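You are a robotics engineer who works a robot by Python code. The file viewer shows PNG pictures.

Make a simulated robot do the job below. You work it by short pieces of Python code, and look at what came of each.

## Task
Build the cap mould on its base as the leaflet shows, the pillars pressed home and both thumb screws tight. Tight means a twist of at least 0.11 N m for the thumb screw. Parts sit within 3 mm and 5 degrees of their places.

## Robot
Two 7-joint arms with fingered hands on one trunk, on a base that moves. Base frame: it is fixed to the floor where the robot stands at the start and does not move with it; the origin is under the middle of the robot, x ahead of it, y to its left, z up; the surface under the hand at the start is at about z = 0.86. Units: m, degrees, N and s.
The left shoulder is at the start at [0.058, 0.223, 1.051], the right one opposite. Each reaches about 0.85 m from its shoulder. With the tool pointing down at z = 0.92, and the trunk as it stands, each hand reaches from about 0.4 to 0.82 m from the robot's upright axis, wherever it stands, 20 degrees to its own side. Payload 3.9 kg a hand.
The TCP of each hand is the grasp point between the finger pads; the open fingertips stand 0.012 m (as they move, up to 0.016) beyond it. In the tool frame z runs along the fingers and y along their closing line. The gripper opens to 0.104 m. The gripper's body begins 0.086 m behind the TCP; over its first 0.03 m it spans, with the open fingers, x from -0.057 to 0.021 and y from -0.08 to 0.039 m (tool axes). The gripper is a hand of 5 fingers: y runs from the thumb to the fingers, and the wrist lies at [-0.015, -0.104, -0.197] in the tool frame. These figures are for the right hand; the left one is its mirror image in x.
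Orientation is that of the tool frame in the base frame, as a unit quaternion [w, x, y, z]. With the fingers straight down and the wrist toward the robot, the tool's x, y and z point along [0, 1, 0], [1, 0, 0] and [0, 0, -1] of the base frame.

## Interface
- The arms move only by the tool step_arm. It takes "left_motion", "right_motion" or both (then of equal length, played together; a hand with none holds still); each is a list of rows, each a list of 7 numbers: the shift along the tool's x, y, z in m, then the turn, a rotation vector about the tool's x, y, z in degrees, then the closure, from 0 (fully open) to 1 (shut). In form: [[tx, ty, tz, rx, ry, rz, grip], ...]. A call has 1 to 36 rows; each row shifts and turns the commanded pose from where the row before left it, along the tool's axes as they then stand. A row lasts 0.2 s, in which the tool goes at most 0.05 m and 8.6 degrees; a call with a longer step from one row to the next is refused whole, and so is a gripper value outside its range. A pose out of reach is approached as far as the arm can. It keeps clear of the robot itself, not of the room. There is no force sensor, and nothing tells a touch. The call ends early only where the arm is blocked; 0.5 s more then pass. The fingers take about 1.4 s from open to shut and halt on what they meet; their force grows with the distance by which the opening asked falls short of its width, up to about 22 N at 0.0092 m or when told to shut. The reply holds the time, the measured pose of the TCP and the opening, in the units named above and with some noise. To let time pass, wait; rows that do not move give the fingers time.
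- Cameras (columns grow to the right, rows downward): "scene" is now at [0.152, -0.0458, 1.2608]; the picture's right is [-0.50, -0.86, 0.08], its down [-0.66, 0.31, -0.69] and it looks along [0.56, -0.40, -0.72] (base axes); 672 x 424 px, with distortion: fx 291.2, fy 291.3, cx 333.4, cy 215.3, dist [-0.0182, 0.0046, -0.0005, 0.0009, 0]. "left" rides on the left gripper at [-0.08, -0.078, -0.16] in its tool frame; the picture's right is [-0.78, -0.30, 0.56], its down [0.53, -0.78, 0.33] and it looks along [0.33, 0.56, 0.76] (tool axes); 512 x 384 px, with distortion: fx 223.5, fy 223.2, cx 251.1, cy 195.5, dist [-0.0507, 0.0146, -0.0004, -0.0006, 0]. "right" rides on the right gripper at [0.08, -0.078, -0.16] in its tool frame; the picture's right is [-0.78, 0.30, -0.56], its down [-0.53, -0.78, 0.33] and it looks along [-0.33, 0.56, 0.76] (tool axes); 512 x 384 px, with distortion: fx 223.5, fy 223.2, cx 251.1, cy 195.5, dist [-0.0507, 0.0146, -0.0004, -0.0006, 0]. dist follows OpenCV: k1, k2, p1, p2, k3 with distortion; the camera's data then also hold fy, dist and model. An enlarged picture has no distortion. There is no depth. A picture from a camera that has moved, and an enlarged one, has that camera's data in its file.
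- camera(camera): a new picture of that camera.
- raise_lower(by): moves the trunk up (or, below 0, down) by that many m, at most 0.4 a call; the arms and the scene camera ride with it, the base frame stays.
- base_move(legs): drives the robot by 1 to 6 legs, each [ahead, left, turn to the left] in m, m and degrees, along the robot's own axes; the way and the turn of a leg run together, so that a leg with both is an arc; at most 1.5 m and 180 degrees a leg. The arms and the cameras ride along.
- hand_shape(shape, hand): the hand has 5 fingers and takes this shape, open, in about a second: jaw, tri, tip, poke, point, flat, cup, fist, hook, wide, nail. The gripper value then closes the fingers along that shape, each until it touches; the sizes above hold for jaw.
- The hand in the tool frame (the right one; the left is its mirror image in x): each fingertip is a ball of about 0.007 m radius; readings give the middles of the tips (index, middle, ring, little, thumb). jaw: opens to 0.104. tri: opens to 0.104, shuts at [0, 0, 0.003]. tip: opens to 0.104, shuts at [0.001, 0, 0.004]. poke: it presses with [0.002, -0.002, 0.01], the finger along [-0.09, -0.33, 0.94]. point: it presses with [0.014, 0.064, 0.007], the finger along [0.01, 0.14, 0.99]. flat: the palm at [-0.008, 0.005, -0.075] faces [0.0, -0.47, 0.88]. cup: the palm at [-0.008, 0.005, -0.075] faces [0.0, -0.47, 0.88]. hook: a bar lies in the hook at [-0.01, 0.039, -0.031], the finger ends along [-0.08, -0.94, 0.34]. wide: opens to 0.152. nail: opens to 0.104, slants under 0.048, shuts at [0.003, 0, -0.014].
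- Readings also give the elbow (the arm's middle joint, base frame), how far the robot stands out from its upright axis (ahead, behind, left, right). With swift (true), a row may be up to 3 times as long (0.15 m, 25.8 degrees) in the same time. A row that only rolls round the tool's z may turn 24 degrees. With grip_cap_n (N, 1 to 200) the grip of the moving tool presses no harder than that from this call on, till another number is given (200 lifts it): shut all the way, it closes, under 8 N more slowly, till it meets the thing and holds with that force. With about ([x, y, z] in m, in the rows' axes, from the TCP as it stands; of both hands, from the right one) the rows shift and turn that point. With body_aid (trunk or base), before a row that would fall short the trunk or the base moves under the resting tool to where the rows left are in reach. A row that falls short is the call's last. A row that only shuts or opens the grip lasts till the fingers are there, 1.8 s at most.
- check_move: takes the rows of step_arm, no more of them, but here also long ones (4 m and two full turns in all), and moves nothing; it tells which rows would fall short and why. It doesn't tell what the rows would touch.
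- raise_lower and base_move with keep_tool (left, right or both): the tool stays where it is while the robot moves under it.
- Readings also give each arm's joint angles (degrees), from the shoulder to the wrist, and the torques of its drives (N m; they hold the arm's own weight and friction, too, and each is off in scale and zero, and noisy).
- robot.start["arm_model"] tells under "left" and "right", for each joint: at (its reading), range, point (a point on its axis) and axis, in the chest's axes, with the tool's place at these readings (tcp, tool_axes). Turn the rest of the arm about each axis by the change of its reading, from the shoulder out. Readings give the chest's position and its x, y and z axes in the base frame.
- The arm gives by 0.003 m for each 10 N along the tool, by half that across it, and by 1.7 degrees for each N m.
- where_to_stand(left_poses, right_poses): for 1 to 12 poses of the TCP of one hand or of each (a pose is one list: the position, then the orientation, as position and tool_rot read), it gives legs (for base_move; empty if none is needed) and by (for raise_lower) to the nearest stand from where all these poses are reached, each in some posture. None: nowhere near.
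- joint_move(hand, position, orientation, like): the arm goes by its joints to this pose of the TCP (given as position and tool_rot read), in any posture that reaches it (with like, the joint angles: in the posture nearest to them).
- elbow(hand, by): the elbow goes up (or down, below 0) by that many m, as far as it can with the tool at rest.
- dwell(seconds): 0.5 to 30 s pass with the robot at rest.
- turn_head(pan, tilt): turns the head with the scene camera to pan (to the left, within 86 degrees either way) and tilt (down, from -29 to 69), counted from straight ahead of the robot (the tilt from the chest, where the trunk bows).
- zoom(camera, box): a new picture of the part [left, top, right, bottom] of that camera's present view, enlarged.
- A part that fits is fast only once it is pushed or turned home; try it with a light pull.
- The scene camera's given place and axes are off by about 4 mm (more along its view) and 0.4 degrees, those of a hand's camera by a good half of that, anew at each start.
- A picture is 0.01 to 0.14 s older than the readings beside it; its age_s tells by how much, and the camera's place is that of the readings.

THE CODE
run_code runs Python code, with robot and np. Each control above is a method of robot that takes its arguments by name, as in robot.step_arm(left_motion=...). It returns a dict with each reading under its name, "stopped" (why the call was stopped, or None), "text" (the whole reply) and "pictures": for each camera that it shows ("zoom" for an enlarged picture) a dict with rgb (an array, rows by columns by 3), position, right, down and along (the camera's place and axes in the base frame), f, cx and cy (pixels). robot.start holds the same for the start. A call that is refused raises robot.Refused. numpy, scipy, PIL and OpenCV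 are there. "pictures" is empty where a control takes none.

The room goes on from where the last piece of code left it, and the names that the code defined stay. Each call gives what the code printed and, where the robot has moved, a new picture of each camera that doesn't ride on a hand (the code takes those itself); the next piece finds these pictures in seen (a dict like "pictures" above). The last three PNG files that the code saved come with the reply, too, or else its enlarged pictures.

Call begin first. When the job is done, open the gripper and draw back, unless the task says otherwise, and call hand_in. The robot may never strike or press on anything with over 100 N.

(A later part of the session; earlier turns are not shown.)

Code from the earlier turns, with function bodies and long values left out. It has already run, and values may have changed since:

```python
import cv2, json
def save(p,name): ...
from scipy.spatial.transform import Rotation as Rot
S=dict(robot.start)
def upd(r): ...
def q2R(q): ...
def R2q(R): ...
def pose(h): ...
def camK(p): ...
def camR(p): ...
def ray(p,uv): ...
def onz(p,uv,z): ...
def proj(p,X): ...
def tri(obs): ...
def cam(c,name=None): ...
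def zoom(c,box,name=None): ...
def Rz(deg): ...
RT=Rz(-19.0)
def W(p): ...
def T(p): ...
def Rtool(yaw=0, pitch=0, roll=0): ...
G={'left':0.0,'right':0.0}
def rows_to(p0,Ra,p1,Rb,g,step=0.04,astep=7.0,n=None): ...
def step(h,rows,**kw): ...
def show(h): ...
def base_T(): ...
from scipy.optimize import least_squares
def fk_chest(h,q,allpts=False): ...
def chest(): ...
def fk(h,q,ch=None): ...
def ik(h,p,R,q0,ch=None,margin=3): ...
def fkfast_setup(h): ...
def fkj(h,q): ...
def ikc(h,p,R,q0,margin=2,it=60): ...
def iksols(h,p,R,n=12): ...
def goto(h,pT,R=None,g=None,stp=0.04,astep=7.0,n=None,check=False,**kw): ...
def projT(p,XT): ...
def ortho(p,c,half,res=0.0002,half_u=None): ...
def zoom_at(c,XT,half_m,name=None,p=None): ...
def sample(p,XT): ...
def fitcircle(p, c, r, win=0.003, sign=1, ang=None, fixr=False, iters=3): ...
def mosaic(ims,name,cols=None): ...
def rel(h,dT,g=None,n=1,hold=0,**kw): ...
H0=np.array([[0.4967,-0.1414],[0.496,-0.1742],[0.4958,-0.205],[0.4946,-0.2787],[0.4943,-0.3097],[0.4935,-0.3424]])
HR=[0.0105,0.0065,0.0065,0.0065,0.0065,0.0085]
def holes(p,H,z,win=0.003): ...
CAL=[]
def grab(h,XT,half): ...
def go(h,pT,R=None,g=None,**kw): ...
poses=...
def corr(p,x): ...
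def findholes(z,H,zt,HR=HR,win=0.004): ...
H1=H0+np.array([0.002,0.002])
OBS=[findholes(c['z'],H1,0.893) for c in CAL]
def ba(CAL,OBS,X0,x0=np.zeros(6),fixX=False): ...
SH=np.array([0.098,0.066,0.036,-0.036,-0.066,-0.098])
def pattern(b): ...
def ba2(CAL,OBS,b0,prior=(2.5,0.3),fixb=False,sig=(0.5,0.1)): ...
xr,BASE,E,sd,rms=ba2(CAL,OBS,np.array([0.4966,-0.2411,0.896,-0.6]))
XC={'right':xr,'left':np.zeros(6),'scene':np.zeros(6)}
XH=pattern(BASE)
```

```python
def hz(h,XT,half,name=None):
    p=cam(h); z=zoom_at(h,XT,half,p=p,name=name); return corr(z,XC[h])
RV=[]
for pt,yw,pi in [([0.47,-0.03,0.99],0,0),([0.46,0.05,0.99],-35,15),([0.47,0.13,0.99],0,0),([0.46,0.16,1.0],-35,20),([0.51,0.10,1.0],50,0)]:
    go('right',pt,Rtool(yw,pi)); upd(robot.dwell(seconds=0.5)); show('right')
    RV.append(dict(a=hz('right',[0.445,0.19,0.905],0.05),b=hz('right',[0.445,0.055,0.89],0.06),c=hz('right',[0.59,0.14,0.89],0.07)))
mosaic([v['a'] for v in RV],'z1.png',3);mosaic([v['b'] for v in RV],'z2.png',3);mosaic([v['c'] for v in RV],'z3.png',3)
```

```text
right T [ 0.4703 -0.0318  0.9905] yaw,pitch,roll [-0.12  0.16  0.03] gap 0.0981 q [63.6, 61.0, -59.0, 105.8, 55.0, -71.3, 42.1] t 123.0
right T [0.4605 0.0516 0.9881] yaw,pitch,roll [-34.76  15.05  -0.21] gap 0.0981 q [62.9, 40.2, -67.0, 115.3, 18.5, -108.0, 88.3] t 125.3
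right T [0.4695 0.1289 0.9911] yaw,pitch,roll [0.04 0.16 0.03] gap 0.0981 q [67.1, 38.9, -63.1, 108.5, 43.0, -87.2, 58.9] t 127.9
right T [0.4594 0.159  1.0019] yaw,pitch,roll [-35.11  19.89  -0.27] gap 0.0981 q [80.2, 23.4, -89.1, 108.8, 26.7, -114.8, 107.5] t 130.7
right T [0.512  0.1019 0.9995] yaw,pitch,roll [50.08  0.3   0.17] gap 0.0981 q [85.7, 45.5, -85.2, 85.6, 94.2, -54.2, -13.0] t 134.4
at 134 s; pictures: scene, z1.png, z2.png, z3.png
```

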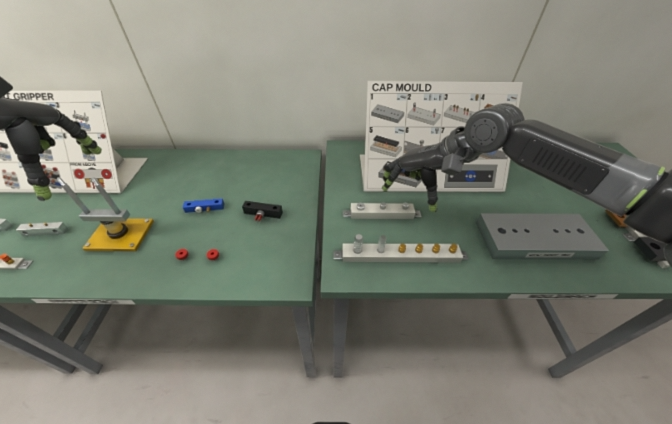

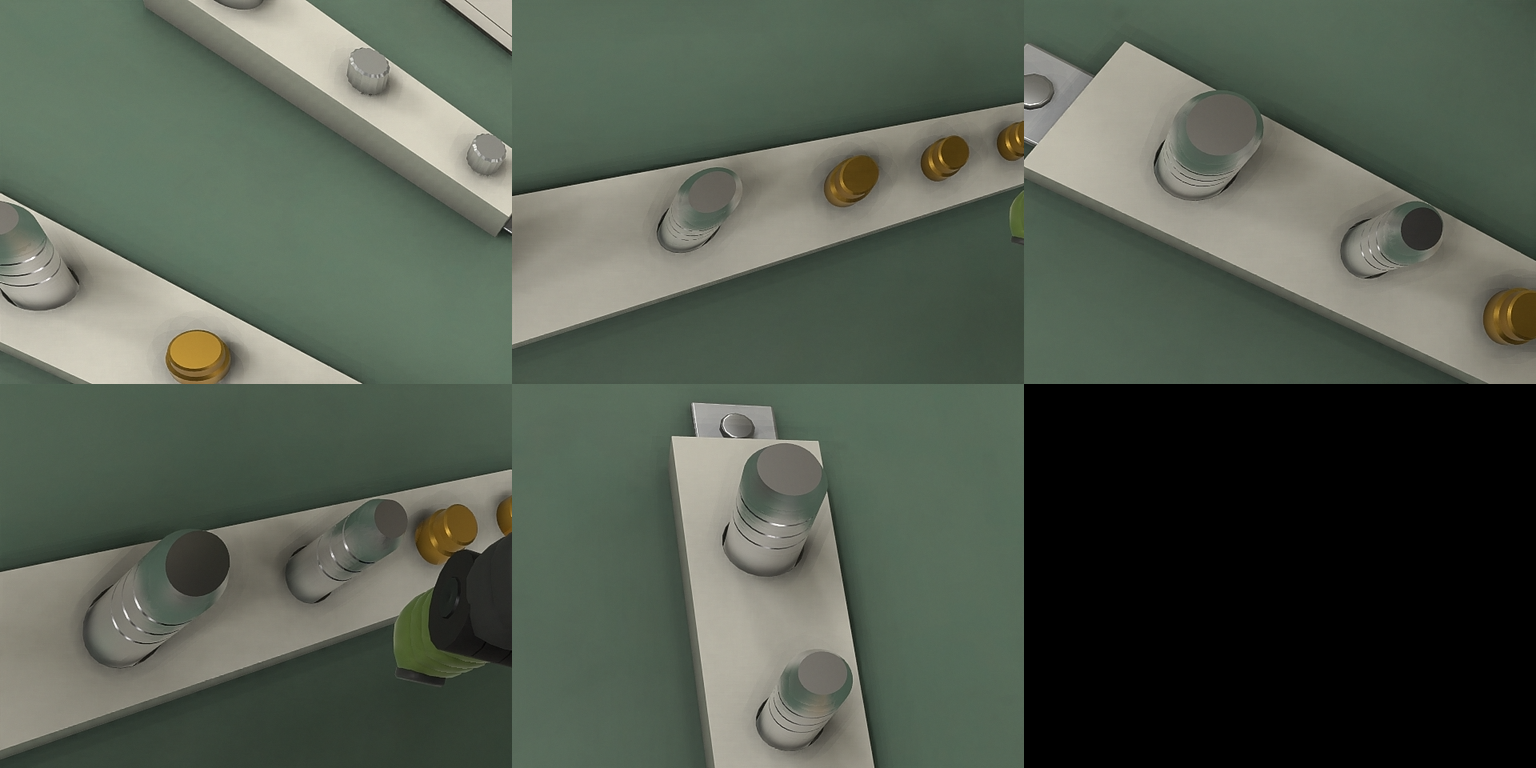

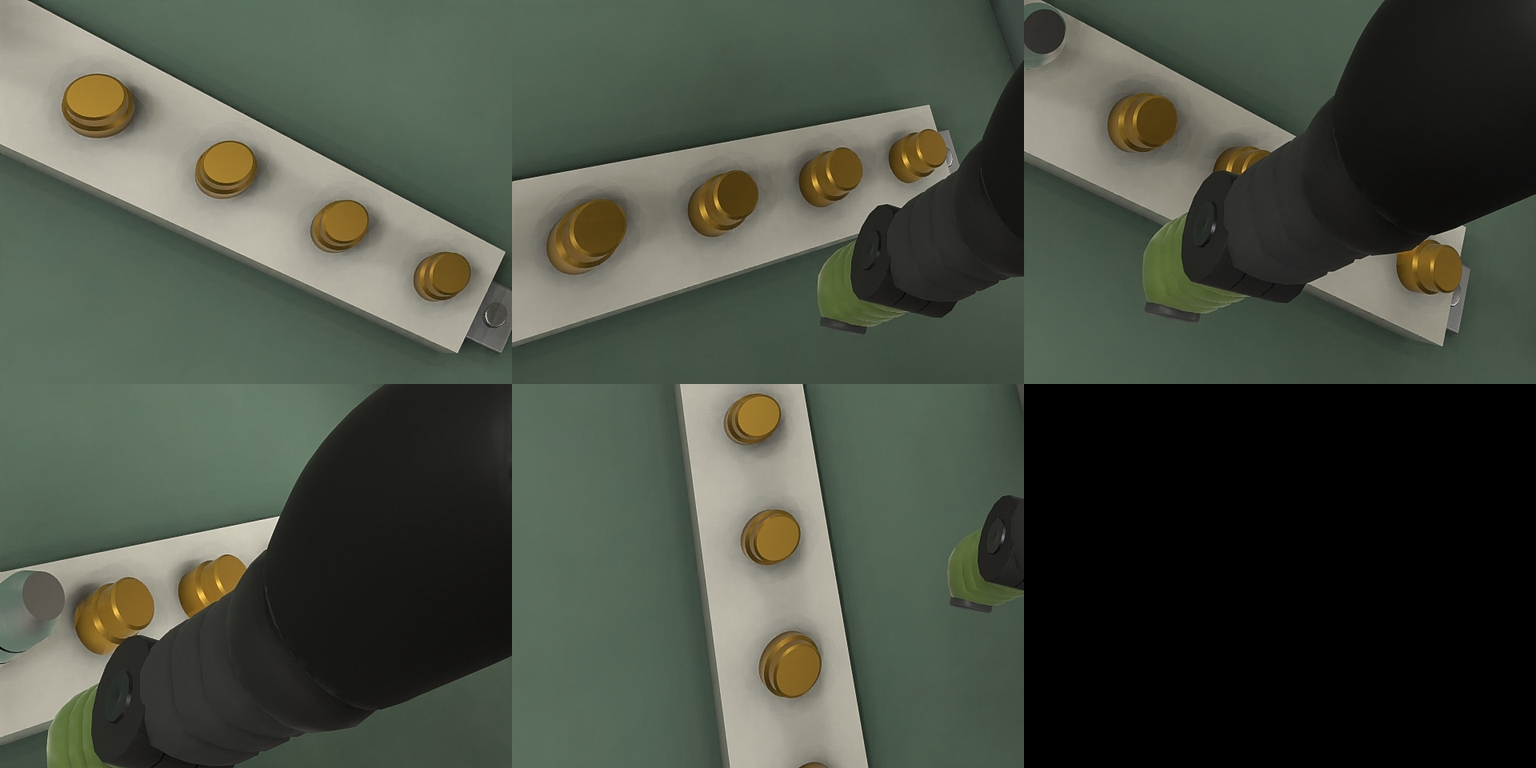

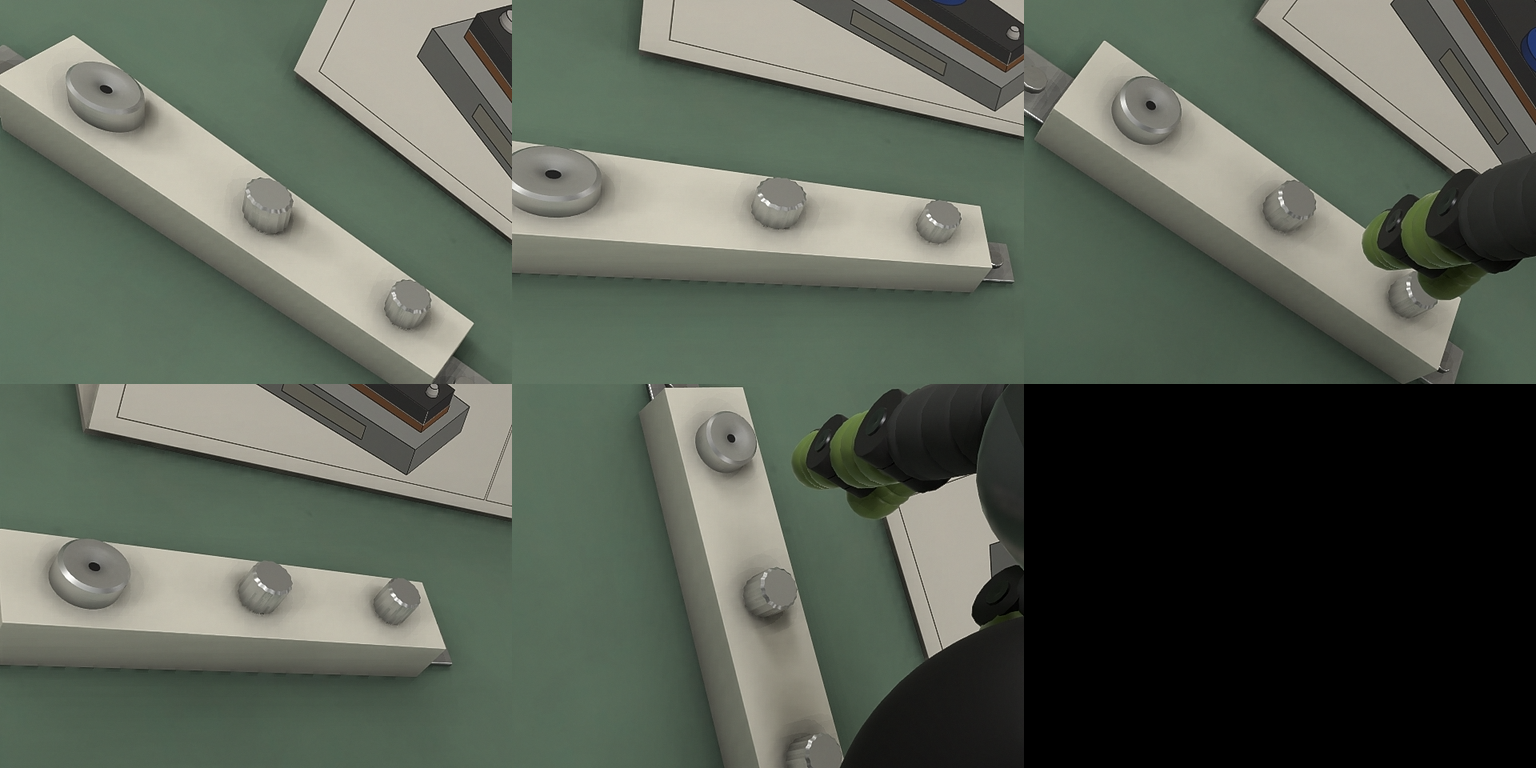

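```python
def triT(obs):
    X,e=tri(obs); return T(X),np.round(np.array(e)*1000,2)
pts={'pil1':[(2,'a',(199,124)),(3,'a',(197,179)),(4,'a',(277,85))],
'pil2':[(1,'a',(201,191)),(2,'a',(397,228)),(3,'a',(390,135)),(4,'a',(310,289))],
'c1':[(0,'b',(97,96)),(1,'b',(87,224)),(4,'b',(247,31)),(2,'b',(132,118)),(3,'b',(131,216))],
'c2':[(0,'b',(230,162)),(1,'b',(223,194)),(4,'b',(263,152))],
'c3':[(0,'b',(346,221)),(1,'b',(332,169)),(4,'b',(282,280))],
'c4':[(0,'b',(449,271)),(1,'b',(419,149)),(2,'b',(424,268))],
'bush':[(0,'c',(106,89)),(1,'c',(41,174)),(2,'c',(127,105)),(3,'c',(94,182)),(4,'c',(219,54))],
's1':[(0,'c',(267,194)),(1,'c',(267,192)),(2,'c',(271,198)),(3,'c',(271,192)),(4,'c',(263,200))],
's2':[(0,'c',(411,295)),(1,'c',(430,214)),(3,'c',(403,208))],
'rack1 back-left':[(2,'a',(102,42)),(4,'a',(307,57))],
'rack1 back-right':[(0,'b',(504,251)),(1,'b',(418,105)),(2,'b',(441,228))],
'rack2 back-right':[(0,'c',(473,323)),(1,'c',(469,207)),(3,'c',(422,198))],
'rack2 back-left':[(0,'c',(74,35)),(2,'c',(80,41)),(4,'c',(231,3))],
'leaflet bl':[(0,'c',(295,71)),(1,'c',(127,49)),(2,'c',(231,18)),(3,'c',(88,45))]}
PT={}
for k,o in pts.items():
    X,e=triT([(RV[i][j],uv) for i,j,uv in o]); PT[k]=X; print(k,np.round(X*1000,1),e)
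print(fitcircle(RV[4]['a'],PT['pil1'],0.007,0.002,0),fitcircle(RV[4]['a'],PT['pil2'],0.005,0.002,0),fitcircle(RV[0]['b'],PT['c1'],0.006,0.002,0))
```

```text
pil1 [450.1 214.1 928.3] [0.74 0.37 0.43]
pil2 [449.7 159.  928.1] [0.14 0.62 0.35 0.46]
c1 [450.  108.9 896.3] [0.72 0.2  1.01 0.62 0.41]
c2 [449.2  69.2 895.8] [1.49 0.26 1.38]
c3 [448.3  29.9 897. ] [1.71 0.45 1.83]
c4 [448.2  -9.4 899.6] [1.07 1.38 0.7 ]
bush [590.7 197.8 891.6] [0.65 0.23 0.52 0.41 0.53]
s1 [589.5 138.8 897.2] [0.74 0.29 0.54 0.11 1.5 ]
s2 [589.8  78.1 896.3] [0.84 0.5  0.35]
rack1 back-left [470.1 248.1 881.1] [0.01 0.01]
rack1 back-right [467.5 -29.7 882.3] [0.93 0.69 0.27]
rack2 back-right [606.5  52.7 883.8] [0.69 0.69 0.31]
rack2 back-left [608.8 222.4 883.4] [0.57 0.16 0.47]
leaflet bl [682.3 179.7 864. ] [0.71 0.15 0.17 0.79]
(array([0.4499, 0.2145, 0.9283]), np.float64(0.007507101738506138), 0.02498804968425073) (array([0.4494, 0.1594, 0.9281]), np.float64(0.005522798795420031), 0.0025506217824580214) (array([0.4508, 0.1094, 0.8963]), np.float64(0.006779145629047231), 0.09512329977165446)
at 134 s; pictures: none, as the robot has not moved
```

```python
def fine(h,pT,R=None,tol=0.0007,atol=0.35,it=8,gain=0.6,axes=(1,1,1),verbose=False):
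    pT=np.array(pT,float)
    for k in range(it):
        p,Rm=pose(h); e=(pT-T(p))*np.array(axes); rv=np.zeros(3) if R is None else np.degrees(Rot.from_matrix(Rm.T@R).as_rotvec())
        if verbose: print(k,np.round(e*1000,1),np.round(rv,2))
        if np.linalg.norm(e)<tol and np.linalg.norm(rv)<atol: return True
        d=Rm.T@W(e)*gain
        step(h,[[float(x) for x in d]+[float(x) for x in rv*gain]+[G[h]],[0,0,0,0,0,0,G[h]]])
    return False
def grip(h,g,**kw): return step(h,[[0,0,0,0,0,0,float(g)]],**kw)
def views(h,XT,name='z1.png',half=0.04,extra=()):
    a=hz(h,XT,half); b=hz('scene',XT,half); o=[a,b]+[hz(e,XT,half) for e in extra]
    mosaic(o,name); return o
P1=np.array([0.4499,0.2143,0.928]);P2=np.array([0.4495,0.1592,0.928])
go('right',[P1[0],P1[1],0.98],Rtool(0),g=0.5)
go('right',[P1[0],P1[1],0.945],Rtool(0)); fine('right',[P1[0],P1[1],0.945],Rtool(0),verbose=True); show('right')
upd(robot.turn_head(pan=-5,tilt=48))
v=views('right',P1)
print(fitcircle(v[0],P1,0.0075,0.002,0))
```

```text
0 [ 0.9 -0.2  2.9] [ 0.09  0.07 -0.06]
1 [ 1.2 -0.2  0.1] [0.09 0.07 0.04]
2 [-0.9  0.3  0.1] [0.09 0.07 0.04]
3 [-0.6  0.1 -0.3] [0.09 0.07 0.04]
right T [0.4505 0.2142 0.9453] yaw,pitch,roll [ 0.04  0.09 -0.07] gap 0.0517 q [86.0, 29.4, -96.1, 106.5, 46.2, -76.9, 84.0] t 138.8
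(array([0.4516, 0.2127, 0.928 ]), np.float64(0.007563164446862949), 0.00738723089834057)
at 140 s; pictures: scene, z1.png
```

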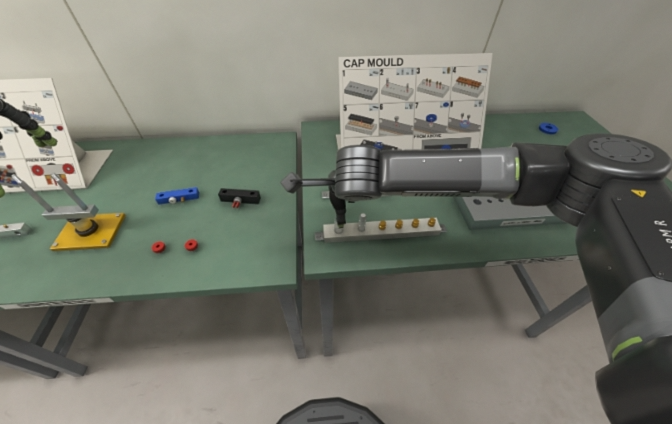

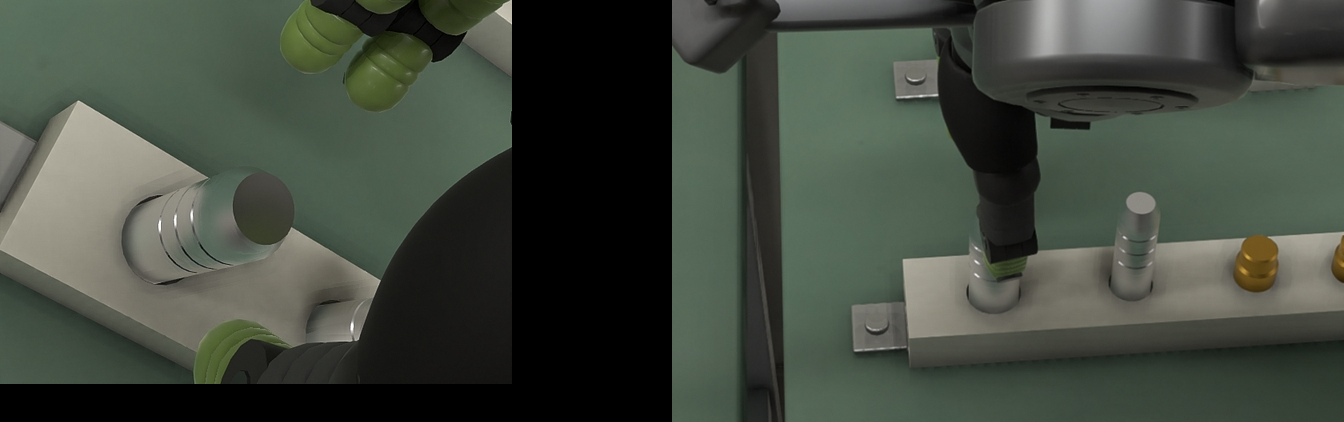

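```python
p,R=pose('right'); print(R.T@(v[0]['position']-p))
print(T(onz(v[0],(79,101),0.8811)))
print(triT([(v[0],(79,101)),(RV[2]['a'],(102,42)),(RV[4]['a'],(307,57))]))
print(triT([(v[0],(263.5,208)),(RV[2]['a'],(199,124)),(RV[3]['a'],(197,179)),(RV[4]['a'],(277,85))]))
def drawpts(z,pts,col=(255,0,0),r=2,im=None):
    im=np.ascontiguousarray(z['rgb']).astype(np.uint8).copy() if im is None else im
    for X in np.atleast_2d(pts):
        uv=projT(z,X); cv2.circle(im,(int(round(uv[0]*16)),int(round(uv[1]*16))),int(r*16),col,1,cv2.LINE_AA,4)
    return im
def tipsT(h):
    p,R=pose(h); return np.array([T(p+R@np.array(t)) for t in S[h+'_fingertips']])
def circ(c,r,ax=(0,0,1),n=48):
    ax=np.array(ax,float);ax/=np.linalg.norm(ax);a=np.cross(ax,[0,1,0.]);a/=np.linalg.norm(a);b=np.cross(ax,a);t=np.linspace(0,2*np.pi,n,endpoint=False)
    return np.array(c)+r*(np.cos(t)[:,None]*a+np.sin(t)[:,None]*b)
def drawc(z,c,r,col=(255,0,0),ax=(0,0,1),im=None):
    im=np.ascontiguousarray(z['rgb']).astype(np.uint8).copy() if im is None else im
    uv=projT(z,circ(c,r,ax)); cv2.polylines(im,[np.round(uv*16).astype(np.int32)],True,col,1,cv2.LINE_AA,4); return im
im=drawpts(v[0],tipsT('right')[[0,1,4]],r=3); im=drawc(v[0],P1,0.0075,im=im); im=drawc(v[0],[P1[0],P1[1],0.881],0.0105,im=im)
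print(S['right_fingertips'])
for k in range(3):
    z=hz('right',P1,0.04); print(T(z['position']),fitcircle(z,P1,0.0075,0.003,0))
mosaic([im],'z1.png')
```

```text
[ 0.0821 -0.073  -0.1613]
[0.4708 0.248  0.8811]
(array([0.4702, 0.2481, 0.8815]), array([0.41, 0.19, 0.23]))
(array([0.4502, 0.214 , 0.9293]), array([0.89, 0.46, 0.94, 0.55]))
[[0.0075, 0.033, 0.004], [-0.0093, 0.0331, 0.004], [-0.0256, -0.0071, -0.0549], [-0.0358, -0.0082, -0.0608], [0.0008, -0.0333, 0.0031]]
[0.3773 0.2963 1.1063] (array([0.4516, 0.2127, 0.928 ]), np.float64(0.007560348016632121), 0.023435191317722984)
[0.3773 0.2963 1.1063] (array([0.4516, 0.2127, 0.928 ]), np.float64(0.007564801413787181), 0.024687335263204584)
[0.3773 0.2963 1.1063] (array([0.4516, 0.2127, 0.928 ]), np.float64(0.007563718122517911), 0.025638012137916676)
at 140 s; pictures: z1.png
```

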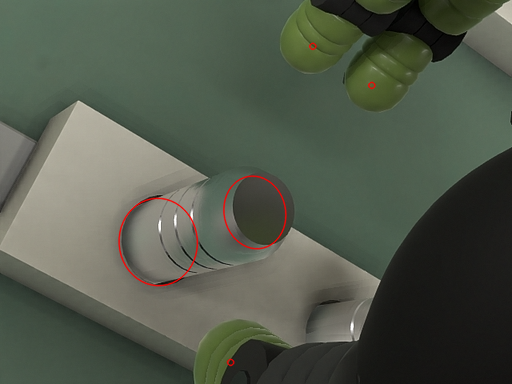

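```python
t=[0.4503,0.2140,0.915]
go('right',t,Rtool(0),stp=0.01); fine('right',t,Rtool(0)); show('right')
grip('right',0.7); grip('right',1.0,grip_cap_n=200); upd(robot.dwell(seconds=0.5)); show('right'); print(S['right_fingertips'])
v=views('right',[P1[0],P1[1],0.91])
```

```text
right T [0.4505 0.2141 0.9151] yaw,pitch,roll [ 0.04 -0.13 -0.19] gap 0.0517 q [82.6, 28.8, -97.4, 104.9, 42.5, -75.0, 85.0] t 141.6
right T [0.4506 0.214  0.9152] yaw,pitch,roll [ 0.04 -0.11 -0.35] gap 0.0121 q [82.6, 28.8, -97.5, 104.9, 42.5, -75.1, 85.1] t 145.0
[[0.0092, 0.01, 0.0047], [-0.009, 0.0128, 0.0037], [-0.0248, -0.0067, -0.0618], [-0.0362, -0.0075, -0.0679], [-0.0004, -0.0136, 0.0035]]
at 145 s; pictures: scene, z1.png
```

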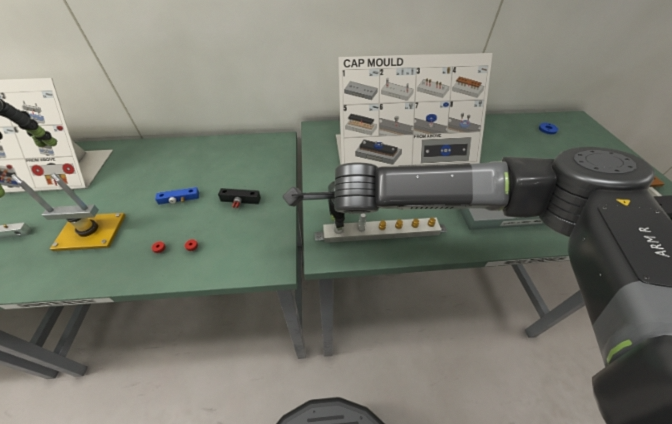

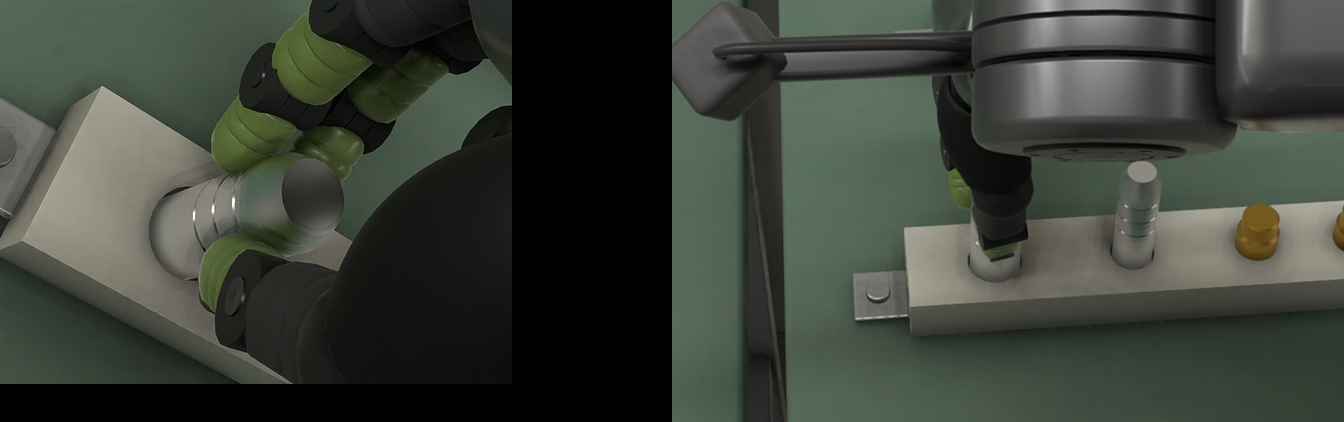

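```python
vg=v; pose_g=pose('right')
rel('right',[0,0,0.03],n=8); show('right')
rel('right',[0,0,0.04],n=4); upd(robot.dwell(seconds=0.5)); show('right'); print(S['right_fingertips'])
pt=T(pose('right')[0])
v=views('right',pt-[0,0,0.02],half=0.045)
```

```text
right T [0.4502 0.2145 0.9448] yaw,pitch,roll [ 0.04 -0.13 -0.19] gap 0.0108 q [86.0, 29.2, -96.2, 106.5, 46.2, -77.1, 84.2] t 147.1
right T [0.4502 0.2153 0.9842] yaw,pitch,roll [ 0.04 -0.13 -0.19] gap 0.0108 q [90.4, 29.3, -94.0, 107.4, 51.4, -79.7, 82.5] t 148.7
[[0.0092, 0.01, 0.0047], [-0.0075, 0.0128, 0.0043], [-0.0246, -0.0038, -0.0655], [-0.0368, -0.006, -0.0706], [0.0017, -0.0138, 0.0036]]
at 149 s; pictures: scene, z1.png
```

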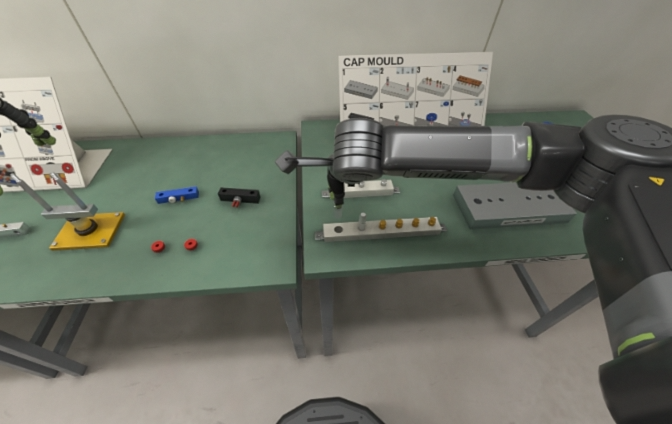

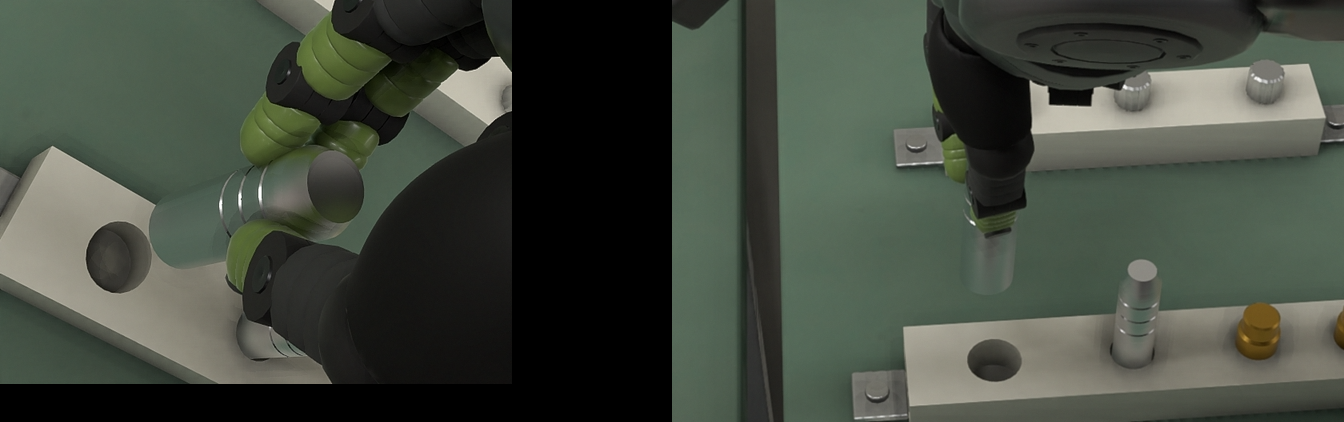

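```python
rel('right',[0.0,0,0.05],n=3)
go('right',[0.47,0.05,1.035],Rtool(0),stp=0.03)
upd(robot.base_move(legs=[[0.0,-0.30,0]])); print(base_T()); upd(robot.dwell(seconds=0.5)); show('right'); show('left')
upd(robot.hand_shape(shape='fist',hand='left'))
CL=np.array([-0.08,-0.078,-0.16])
def leftcam_pose(camT,yaw,pitch):
    R=Rtool(yaw,pitch); return T(W(camT)-R@CL),R
pL,RL=leftcam_pose([0.45,0.18,1.01],-85,55); print(pL)
goto('left',pL,RL,check=True)
```

```text
(array([-0.0481, -0.0239]), -0.3999999999999986)
right T [ 0.4675 -0.2549  1.0363] yaw,pitch,roll [-0.12 -0.15  0.39] gap 0.0108 q [94.5, 54.2, -90.1, 108.8, 61.9, -70.9, 59.2] t 154.4
left T [0.4041 0.3917 1.1515] yaw,pitch,roll [-0.54 -0.04 -0.25] gap 0.1021 q [89.5, 79.6, -62.2, 105.0, 81.2, -81.6, 24.5] t 154.4
[0.545  0.0118 0.9821]
every row is in reach
left fingertips at the last pose, as now bent (base frame): [[0.523, -0.119, 1.007], [0.539, -0.121, 1.004], [0.557, -0.117, 1.007], [0.57, -0.118, 1.008], [0.489, -0.158, 1.019]]
at 156 s; pictures: scene
```

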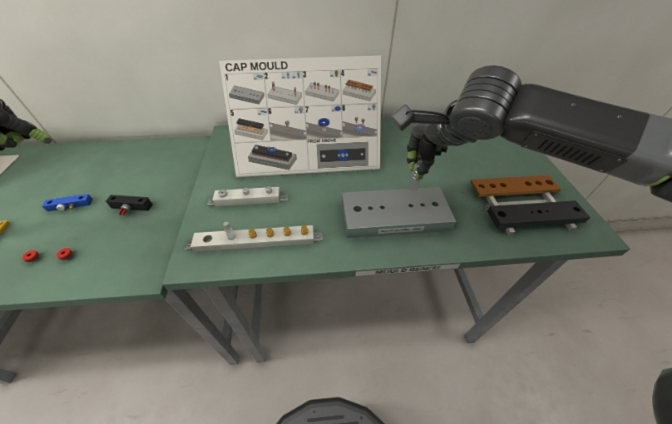

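```python
go('left',pL+[-0.06,0.08,0.12],RL); show('left')
go('left',pL+[-0.02,0.0,0.01],RL); show('left'); print(T(S['left_elbow']))
upd(robot.turn_head(pan=-12,tilt=48))
p=cam('left','z1.png')
```

```text
left T [0.4854 0.0894 1.1015] yaw,pitch,roll [-85.51  54.79   0.54] gap 0.0001 q [55.7, 39.5, -41.4, 73.4, 143.3, -66.3, -77.0] t 159.3
left T [0.5229 0.0151 0.9896] yaw,pitch,roll [-84.99  54.93   0.03] gap 0.0001 q [54.1, 23.0, -44.6, 52.6, 139.1, -68.6, -91.7] t 161.4
[0.2253 0.3105 1.0384]
at 163 s; pictures: scene, z1.png
```

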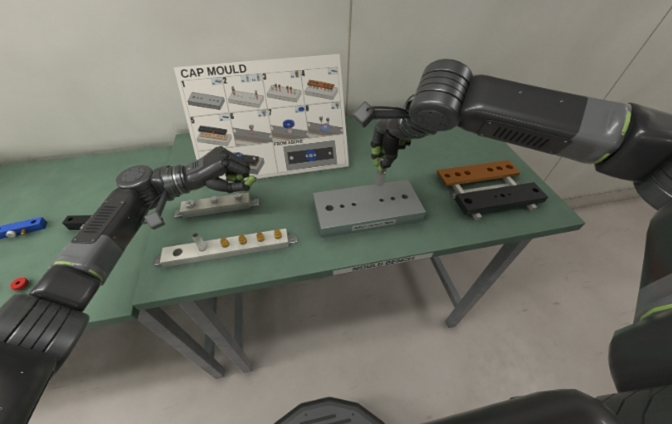

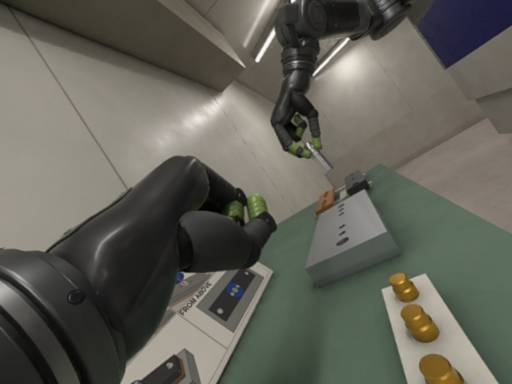

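```python
def upright(z,XT,half,size=480):
    o=np.array(z['position']); a=W(XT)-o; d=np.linalg.norm(a); a/=d
    rt=np.cross(a,[0,0,1.]); rt/=np.linalg.norm(rt); dn=np.cross(a,rt)
    f=size/2/(half/d); c=(size-1)/2
    xx,yy=np.meshgrid((np.arange(size)-c)/f,(np.arange(size)-c)/f)
    Pw=o+d*(a+xx[...,None]*rt+yy[...,None]*dn)
    uv=projT(z,Pw@RT).astype(np.float32)
    return dict(rgb=cv2.remap(np.asarray(z['rgb']).astype(np.uint8),uv[...,0],uv[...,1],cv2.INTER_CUBIC),position=o,right=rt,down=dn,along=a,f=f,cx=c,cy=c)
def uv3(XT,half=0.04,cams=('right','left','scene'),name='z1.png',size=480):
    o=[upright(hz(c,XT,half*1.15),XT,half,size) for c in cams]
    if name: mosaic(o,name)
    return o
t=[XH[0][0],XH[0][1],0.965]
go('right',[t[0],t[1],1.0],Rtool(0),stp=0.025); go('right',t,Rtool(0),stp=0.01); fine('right',t,Rtool(0)); upd(robot.dwell(seconds=0.5)); show('right')
V=uv3([t[0],t[1],0.935],0.055)
```

```text
right T [ 0.4972 -0.1424  0.9644] yaw,pitch,roll [ 0.04 -0.15  0.39] gap 0.0002 q [87.5, 34.9, -93.2, 99.6, 51.4, -70.7, 71.9] t 172.4
at 172 s; pictures: scene, z1.png
```

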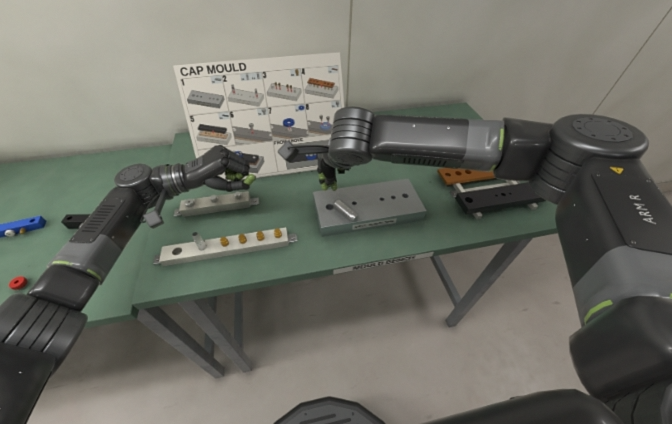

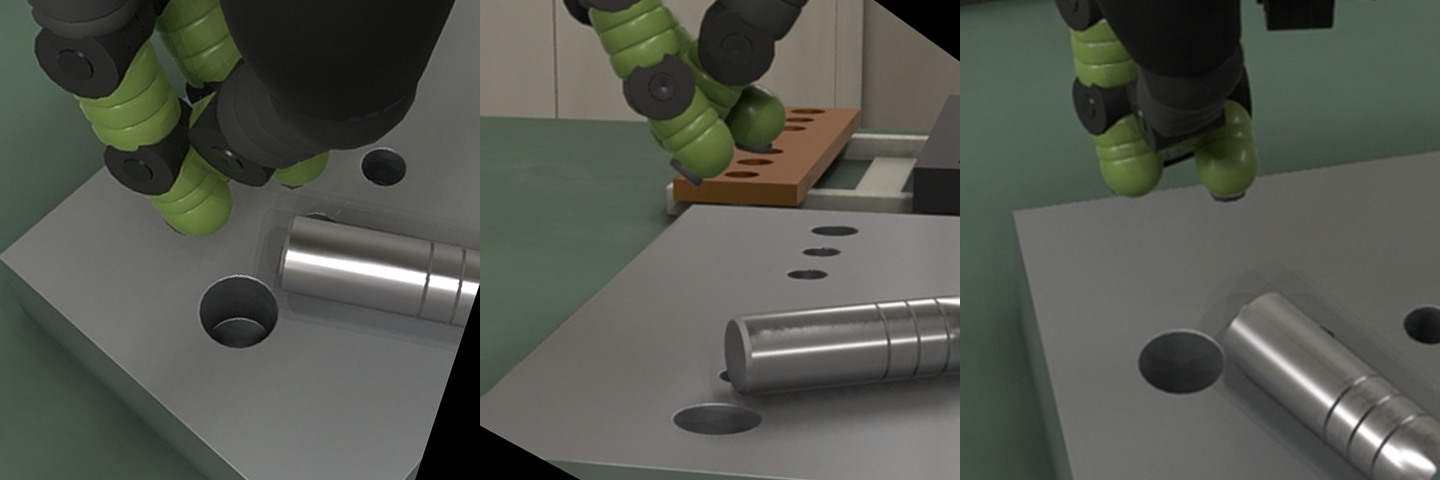

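```python
print(S['text'])
u1=upright(p,[0.4675,-0.2549,1.02],0.08,480)
im=drawpts(u1,[[0.4675,-0.2549,1.0363],[0.4675,-0.2549,1.0363+0.0155],[0.4675,-0.2549,1.0363-0.0505]],r=3)
mosaic([im],'z1.png')
L=uv3([0.47,-0.18,0.906],0.06,name='z2.png')
```

```text
clock: 172.4
left_position: [0.4995, -0.1558, 0.9897]
left_tool_rot: [0.458, 0.881, -0.108, -0.056]
left_finger_gap: 0.0001
left_shape: fist
left_fingertips: [[-0.0052, -0.0054, -0.0569], [0.0092, -0.0073, -0.0568], [0.0238, -0.0102, -0.0636], [0.0373, -0.0098, -0.0659], [-0.0203, 0.0182, -0.02]]
left_joint angles: [54.3, 23.3, -44.6, 53.3, 139.1, -68.2, -91.2]
left_joint torques: [18.15, 1.95, 3.67, 4.65, 1.02, 0.17, -0.06]
left_elbow: [0.313, 0.2236, 1.0352]
right_position: [0.4238, -0.2965, 0.9644]
right_tool_rot: [-0.003, 0.814, 0.581, 0.002]
right_finger_gap: 0.0002
right_shape: tri
right_fingertips: [[0.0099, 0.0007, 0.0015], [-0.0092, -0.0066, -0.0014], [-0.0255, -0.0043, -0.0654], [-0.0374, -0.0045, -0.0709], [0.0002, 0.008, -0.0017]]
right_joint angles: [87.5, 34.9, -93.2, 99.6, 51.4, -70.7, 71.9]
right_joint torques: [15.72, 0.93, 6.57, 0.96, -0.58, 0.26, 0.21]
right_elbow: [0.0935, -0.4777, 1.1899]
trunk travel left (down, up): [-0.325, 0.066]
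robot x, y, heading: [-0.0533, -0.007, -19.4]
stands out: [0.629, 0.353, 0.416, 0.46]
chest position: [-0.0751, -0.0012, 1.2078]
chest axes: [[0.9424, -0.3337, -0.0209], [0.3338, 0.9426, 0.0], [0.0197, -0.007, 0.9998]]
head pan, tilt: [-11.9, 48.1]
at 172 s; pictures: z1.png, z2.png
```

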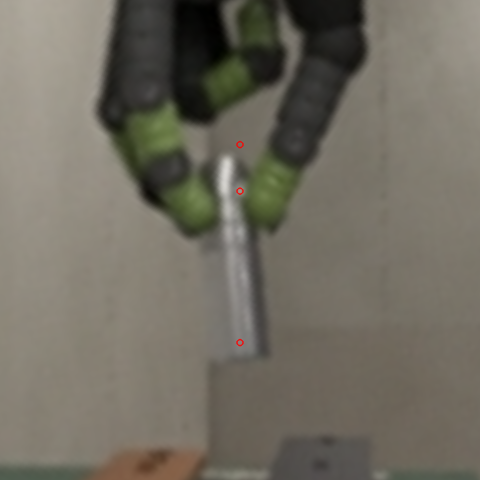

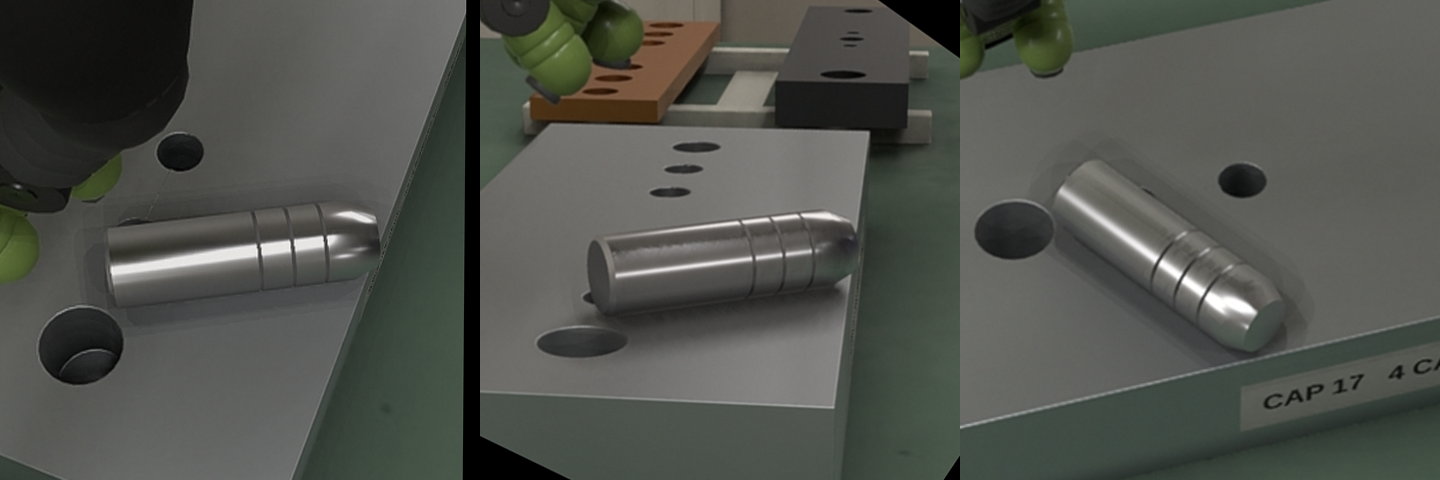

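```python
import os,glob
print(sorted(os.listdir('.'))[-30:])
def intool(z,ps):
    q=dict(z); p,R=ps; q['position']=W(R.T@(z['position']-p)); 
    for k in('right','down','along'): q[k]=W(R.T@z[k])
    return q   # 'T' coordinates of this picture are tool coordinates
def campose(z,h,Rrel=None):
    pass
pl=(W([0.4502,0.2153,0.9842]),Rtool(0.04,-0.13,-0.19))
for z,ps,uv in [(vg[0],pose_g,(311,194)),(v[0],pl,(335,184))]:
    q=intool(z,ps)
    for zz in(-0.0155,-0.013,-0.011):
        c=T(onz(q,uv,zz)); c,r,e=fitcircle(q,c,0.0075,0.001,0); print(zz,np.round(c*1000,2),round(r*1000,3),round(e,3))
# lying pillar
print(triT([(L[0],(108,266)),(L[1],(597-480,275)),(L[2],(1075-960,183))]))
print(triT([(L[0],(379,239)),(L[2],(1265-960,323))]))
```

```text
['.link', '.mark', '.new', '.shown', 'nail.png', 'now.json', 'pics', 'printed.txt', 'tip.png', 'tri.png', 'z1.png', 'z2.png', 'z3.png']
-0.0155 [ -0.11  -0.78 -15.5 ] 7.374 0.048
-0.013 [ -1.53   0.48 -13.  ] 7.503 0.046
-0.011 [ -2.66   1.49 -11.  ] 7.602 0.046
-0.0155 [  1.49  -1.66 -15.5 ] 7.211 0.1
-0.013 [  0.06  -0.41 -13.  ] 7.342 0.103
-0.011 [ -1.08   0.6  -11.  ] 7.442 0.102
(array([ 0.4978, -0.1584,  0.9046]), array([3.34, 1.98, 2.9 ]))
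(array([ 0.4365, -0.1874,  0.9111]), array([1.94, 1.94]))
at 172 s; pictures: none, as the robot has not moved
```

```python
rel('right',[0,0,0.04],n=2)
upd(robot.hand_shape(shape='tri',hand='right')); G['right']=0
go('right',[0.51,-0.27,1.0],Rtool(0)); upd(robot.dwell(seconds=0.5))
a=hz('right',[0.48,-0.19,0.90],0.075); b=hz('scene',[0.49,-0.22,0.90],0.09)
c0=[0.475,-0.19,0.9057]
oa=ortho(a,c0,0.07,0.0002); ob=ortho(b,c0,0.07,0.0002)
mosaic([oa,ob],'z1.png')
print({k:np.round(v_[2]-XH[k],4) for k,v_ in findholes(a,XH,BASE[2]).items()})
print({k:np.round(v_[2]-XH[k],4) for k,v_ in findholes(b,XH,BASE[2]).items()})
```

```text
{0: array([-0.0002,  0.0014,  0.    ]), 2: array([-0.0002,  0.0015,  0.    ]), 3: array([-0.0003,  0.0017,  0.    ])}
{0: array([-0.0009,  0.0049,  0.    ]), 2: array([-0.0012,  0.0058,  0.    ]), 3: array([-0.0015,  0.007 ,  0.    ]), 4: array([-0.0017,  0.0076,  0.    ]), 5: array([-0.0018,  0.0082,  0.    ])}
at 179 s; pictures: scene, z1.png
```

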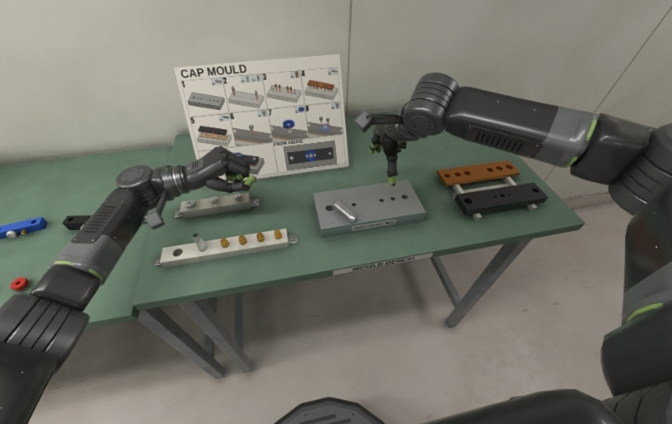

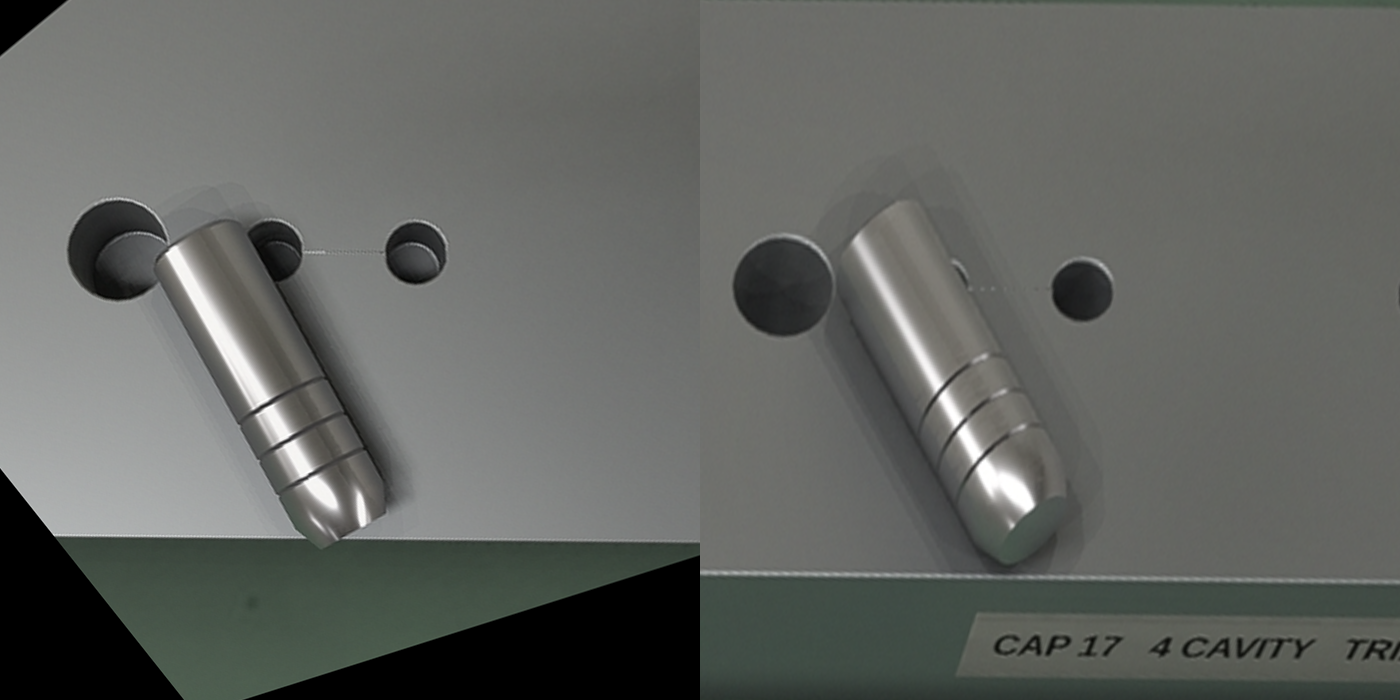

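```python
CR=np.array([0.08,-0.078,-0.16])
def rightcam_pose(camT,yaw,pitch):
    R=Rtool(yaw,pitch); return T(W(camT)-R@CR),R
go('right',[0.45,-0.42,1.10],Rtool(20,20))
pR,RR=rightcam_pose([0.44,-0.58,1.05],75,50); print(pR)
go('right',pR,RR); show('right')
go('left',[0.47,0.0,1.08],Rtool(-60,25)); 
upd(robot.hand_shape(shape='tri',hand='left')); G['left']=0
CALL=[]
for pt,yw,pi in [([0.50,-0.12,1.0],-40,0),([0.52,-0.15,0.98],-75,10),([0.50,-0.13,1.04],-75,30),([0.50,-0.14,1.03],-20,10),([0.48,-0.16,0.99],0,0),([0.47,-0.12,1.0],15,15),([0.50,-0.08,0.98],-30,25),([0.5,-0.17,1.02],-55,0)]:
    try: go('left',pt,Rtool(yw,pi))
    except RuntimeError: pass
    show('left'); CALL.append(grab('left',[0.498,-0.237,0.893],0.1))
mosaic([cv2.resize(c['z']['rgb'],(320,240)) for c in CALL],'z1.png',4)
```

```text
[ 0.562  -0.4339  1.0069]
SHORT 0.0312 13.5 ['right hand out of reach, approached as far as the arm can: row 8 (row 8: the arm is stretched; short by 0.016 m and 6.0 degrees)', "right joints allow a turn about the tool's z of: [70.0, 0.0]", 'trunk travel left (down, up): [-0.325, 0.066]']
right T [ 0.5368 -0.4326  1.0252] yaw,pitch,roll [61.05 43.57  3.07] gap 0.0979 q [73.9, 42.7, -61.6, 14.8, 151.1, -92.3, -96.3] t 185.6
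Traceback (most recent call last):
  File "code38", line 7, in <module>
    go('right',pR,RR); show('right')
    ~~^^^^^^^^^^^^^^^
  File "code23", line 6, in go
    print('SHORT',round(e,4),round(a,1),[l for l in r['text'].split('\n') if ':' not in l[:28] or 'allow' in l]); show(h); raise RuntimeError('short')
                                                                                                                           ^^^^^^^^^^^^^^^^^^^^^^^^^^^
RuntimeError: short
at 186 s; pictures: scene
```

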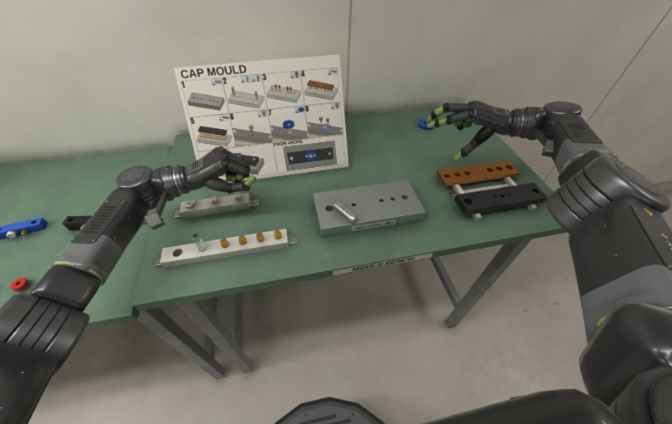

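```python
go('left',[0.47,0.06,1.08],Rtool(-60,25)); 
go('right',[0.50,-0.40,1.04],Rtool(60,43))
upd(robot.base_move(legs=[[0.0,-0.11,0]])); print(base_T()); upd(robot.dwell(seconds=0.5))
upd(robot.turn_head(pan=0,tilt=48))
go('right',[0.50,-0.47,1.04],Rtool(60,43)); show('right')
upd(robot.hand_shape(shape='tri',hand='left')); G['left']=0
CALL=[]
for pt,yw,pi in [([0.50,-0.12,1.0],-40,0),([0.52,-0.15,0.98],-75,10),([0.50,-0.13,1.04],-75,30),([0.50,-0.14,1.03],-20,10),([0.48,-0.16,0.99],0,0),([0.47,-0.12,1.0],15,15),([0.50,-0.08,0.98],-30,25),([0.5,-0.17,1.02],-55,0)]:
    try: go('left',pt,Rtool(yw,pi))
    except RuntimeError: pass
    show('left'); CALL.append(grab('left',[0.498,-0.237,0.893],0.1))
mosaic([cv2.resize(c['z']['rgb'],(320,240)) for c in CALL],'z1.png',4)
```

```text
(array([-0.0532, -0.1363]), -0.5)
right T [ 0.5013 -0.4708  1.0408] yaw,pitch,roll [59.8  43.08  0.38] gap 0.0979 q [49.3, 58.8, -39.3, 67.6, 143.1, -63.1, -80.2] t 197.8
left T [ 0.4996 -0.121   0.9994] yaw,pitch,roll [-40.04  -0.05   0.25] gap 0.0972 q [89.5, 27.2, -89.3, 89.1, 72.4, -56.1, 27.2] t 201.4
left T [ 0.5197 -0.1491  0.9823] yaw,pitch,roll [-75.15  10.22   0.03] gap 0.0972 q [78.1, 22.5, -77.0, 69.5, 102.7, -53.0, -37.8] t 205.5
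left T [ 0.5    -0.1302  1.0407] yaw,pitch,roll [-74.78  30.05  -0.05] gap 0.0972 q [69.9, 33.8, -65.4, 82.8, 113.2, -44.4, -46.1] t 208.4
left T [ 0.4993 -0.139   1.0305] yaw,pitch,roll [-19.75  10.21   0.32] gap 0.0972 q [84.9, 25.3, -83.0, 99.5, 45.1, -68.6, 60.3] t 212.6
left T [ 0.4808 -0.1595  0.9896] yaw,pitch,roll [ 0.04 -0.    0.  ] gap 0.0972 q [83.5, 14.5, -84.7, 91.6, 46.7, -85.1, 77.5] t 215.6
left T [ 0.4702 -0.1213  0.9996] yaw,pitch,roll [15.01 14.81 -0.14] gap 0.0972 q [82.8, 16.4, -89.3, 103.3, 30.7, -99.6, 97.7] t 218.8
left T [ 0.4981 -0.0791  0.9797] yaw,pitch,roll [-30.17  24.86   0.24] gap 0.0972 q [82.6, 42.4, -97.2, 108.7, 22.0, -40.2, 70.7] t 222.4
left T [ 0.5    -0.1717  1.0205] yaw,pitch,roll [-55.13  -0.24  -0.08] gap 0.0972 q [102.1, 18.3, -106.2, 79.1, 100.0, -42.9, 4.9] t 225.9
at 228 s; pictures: scene, z1.png
```

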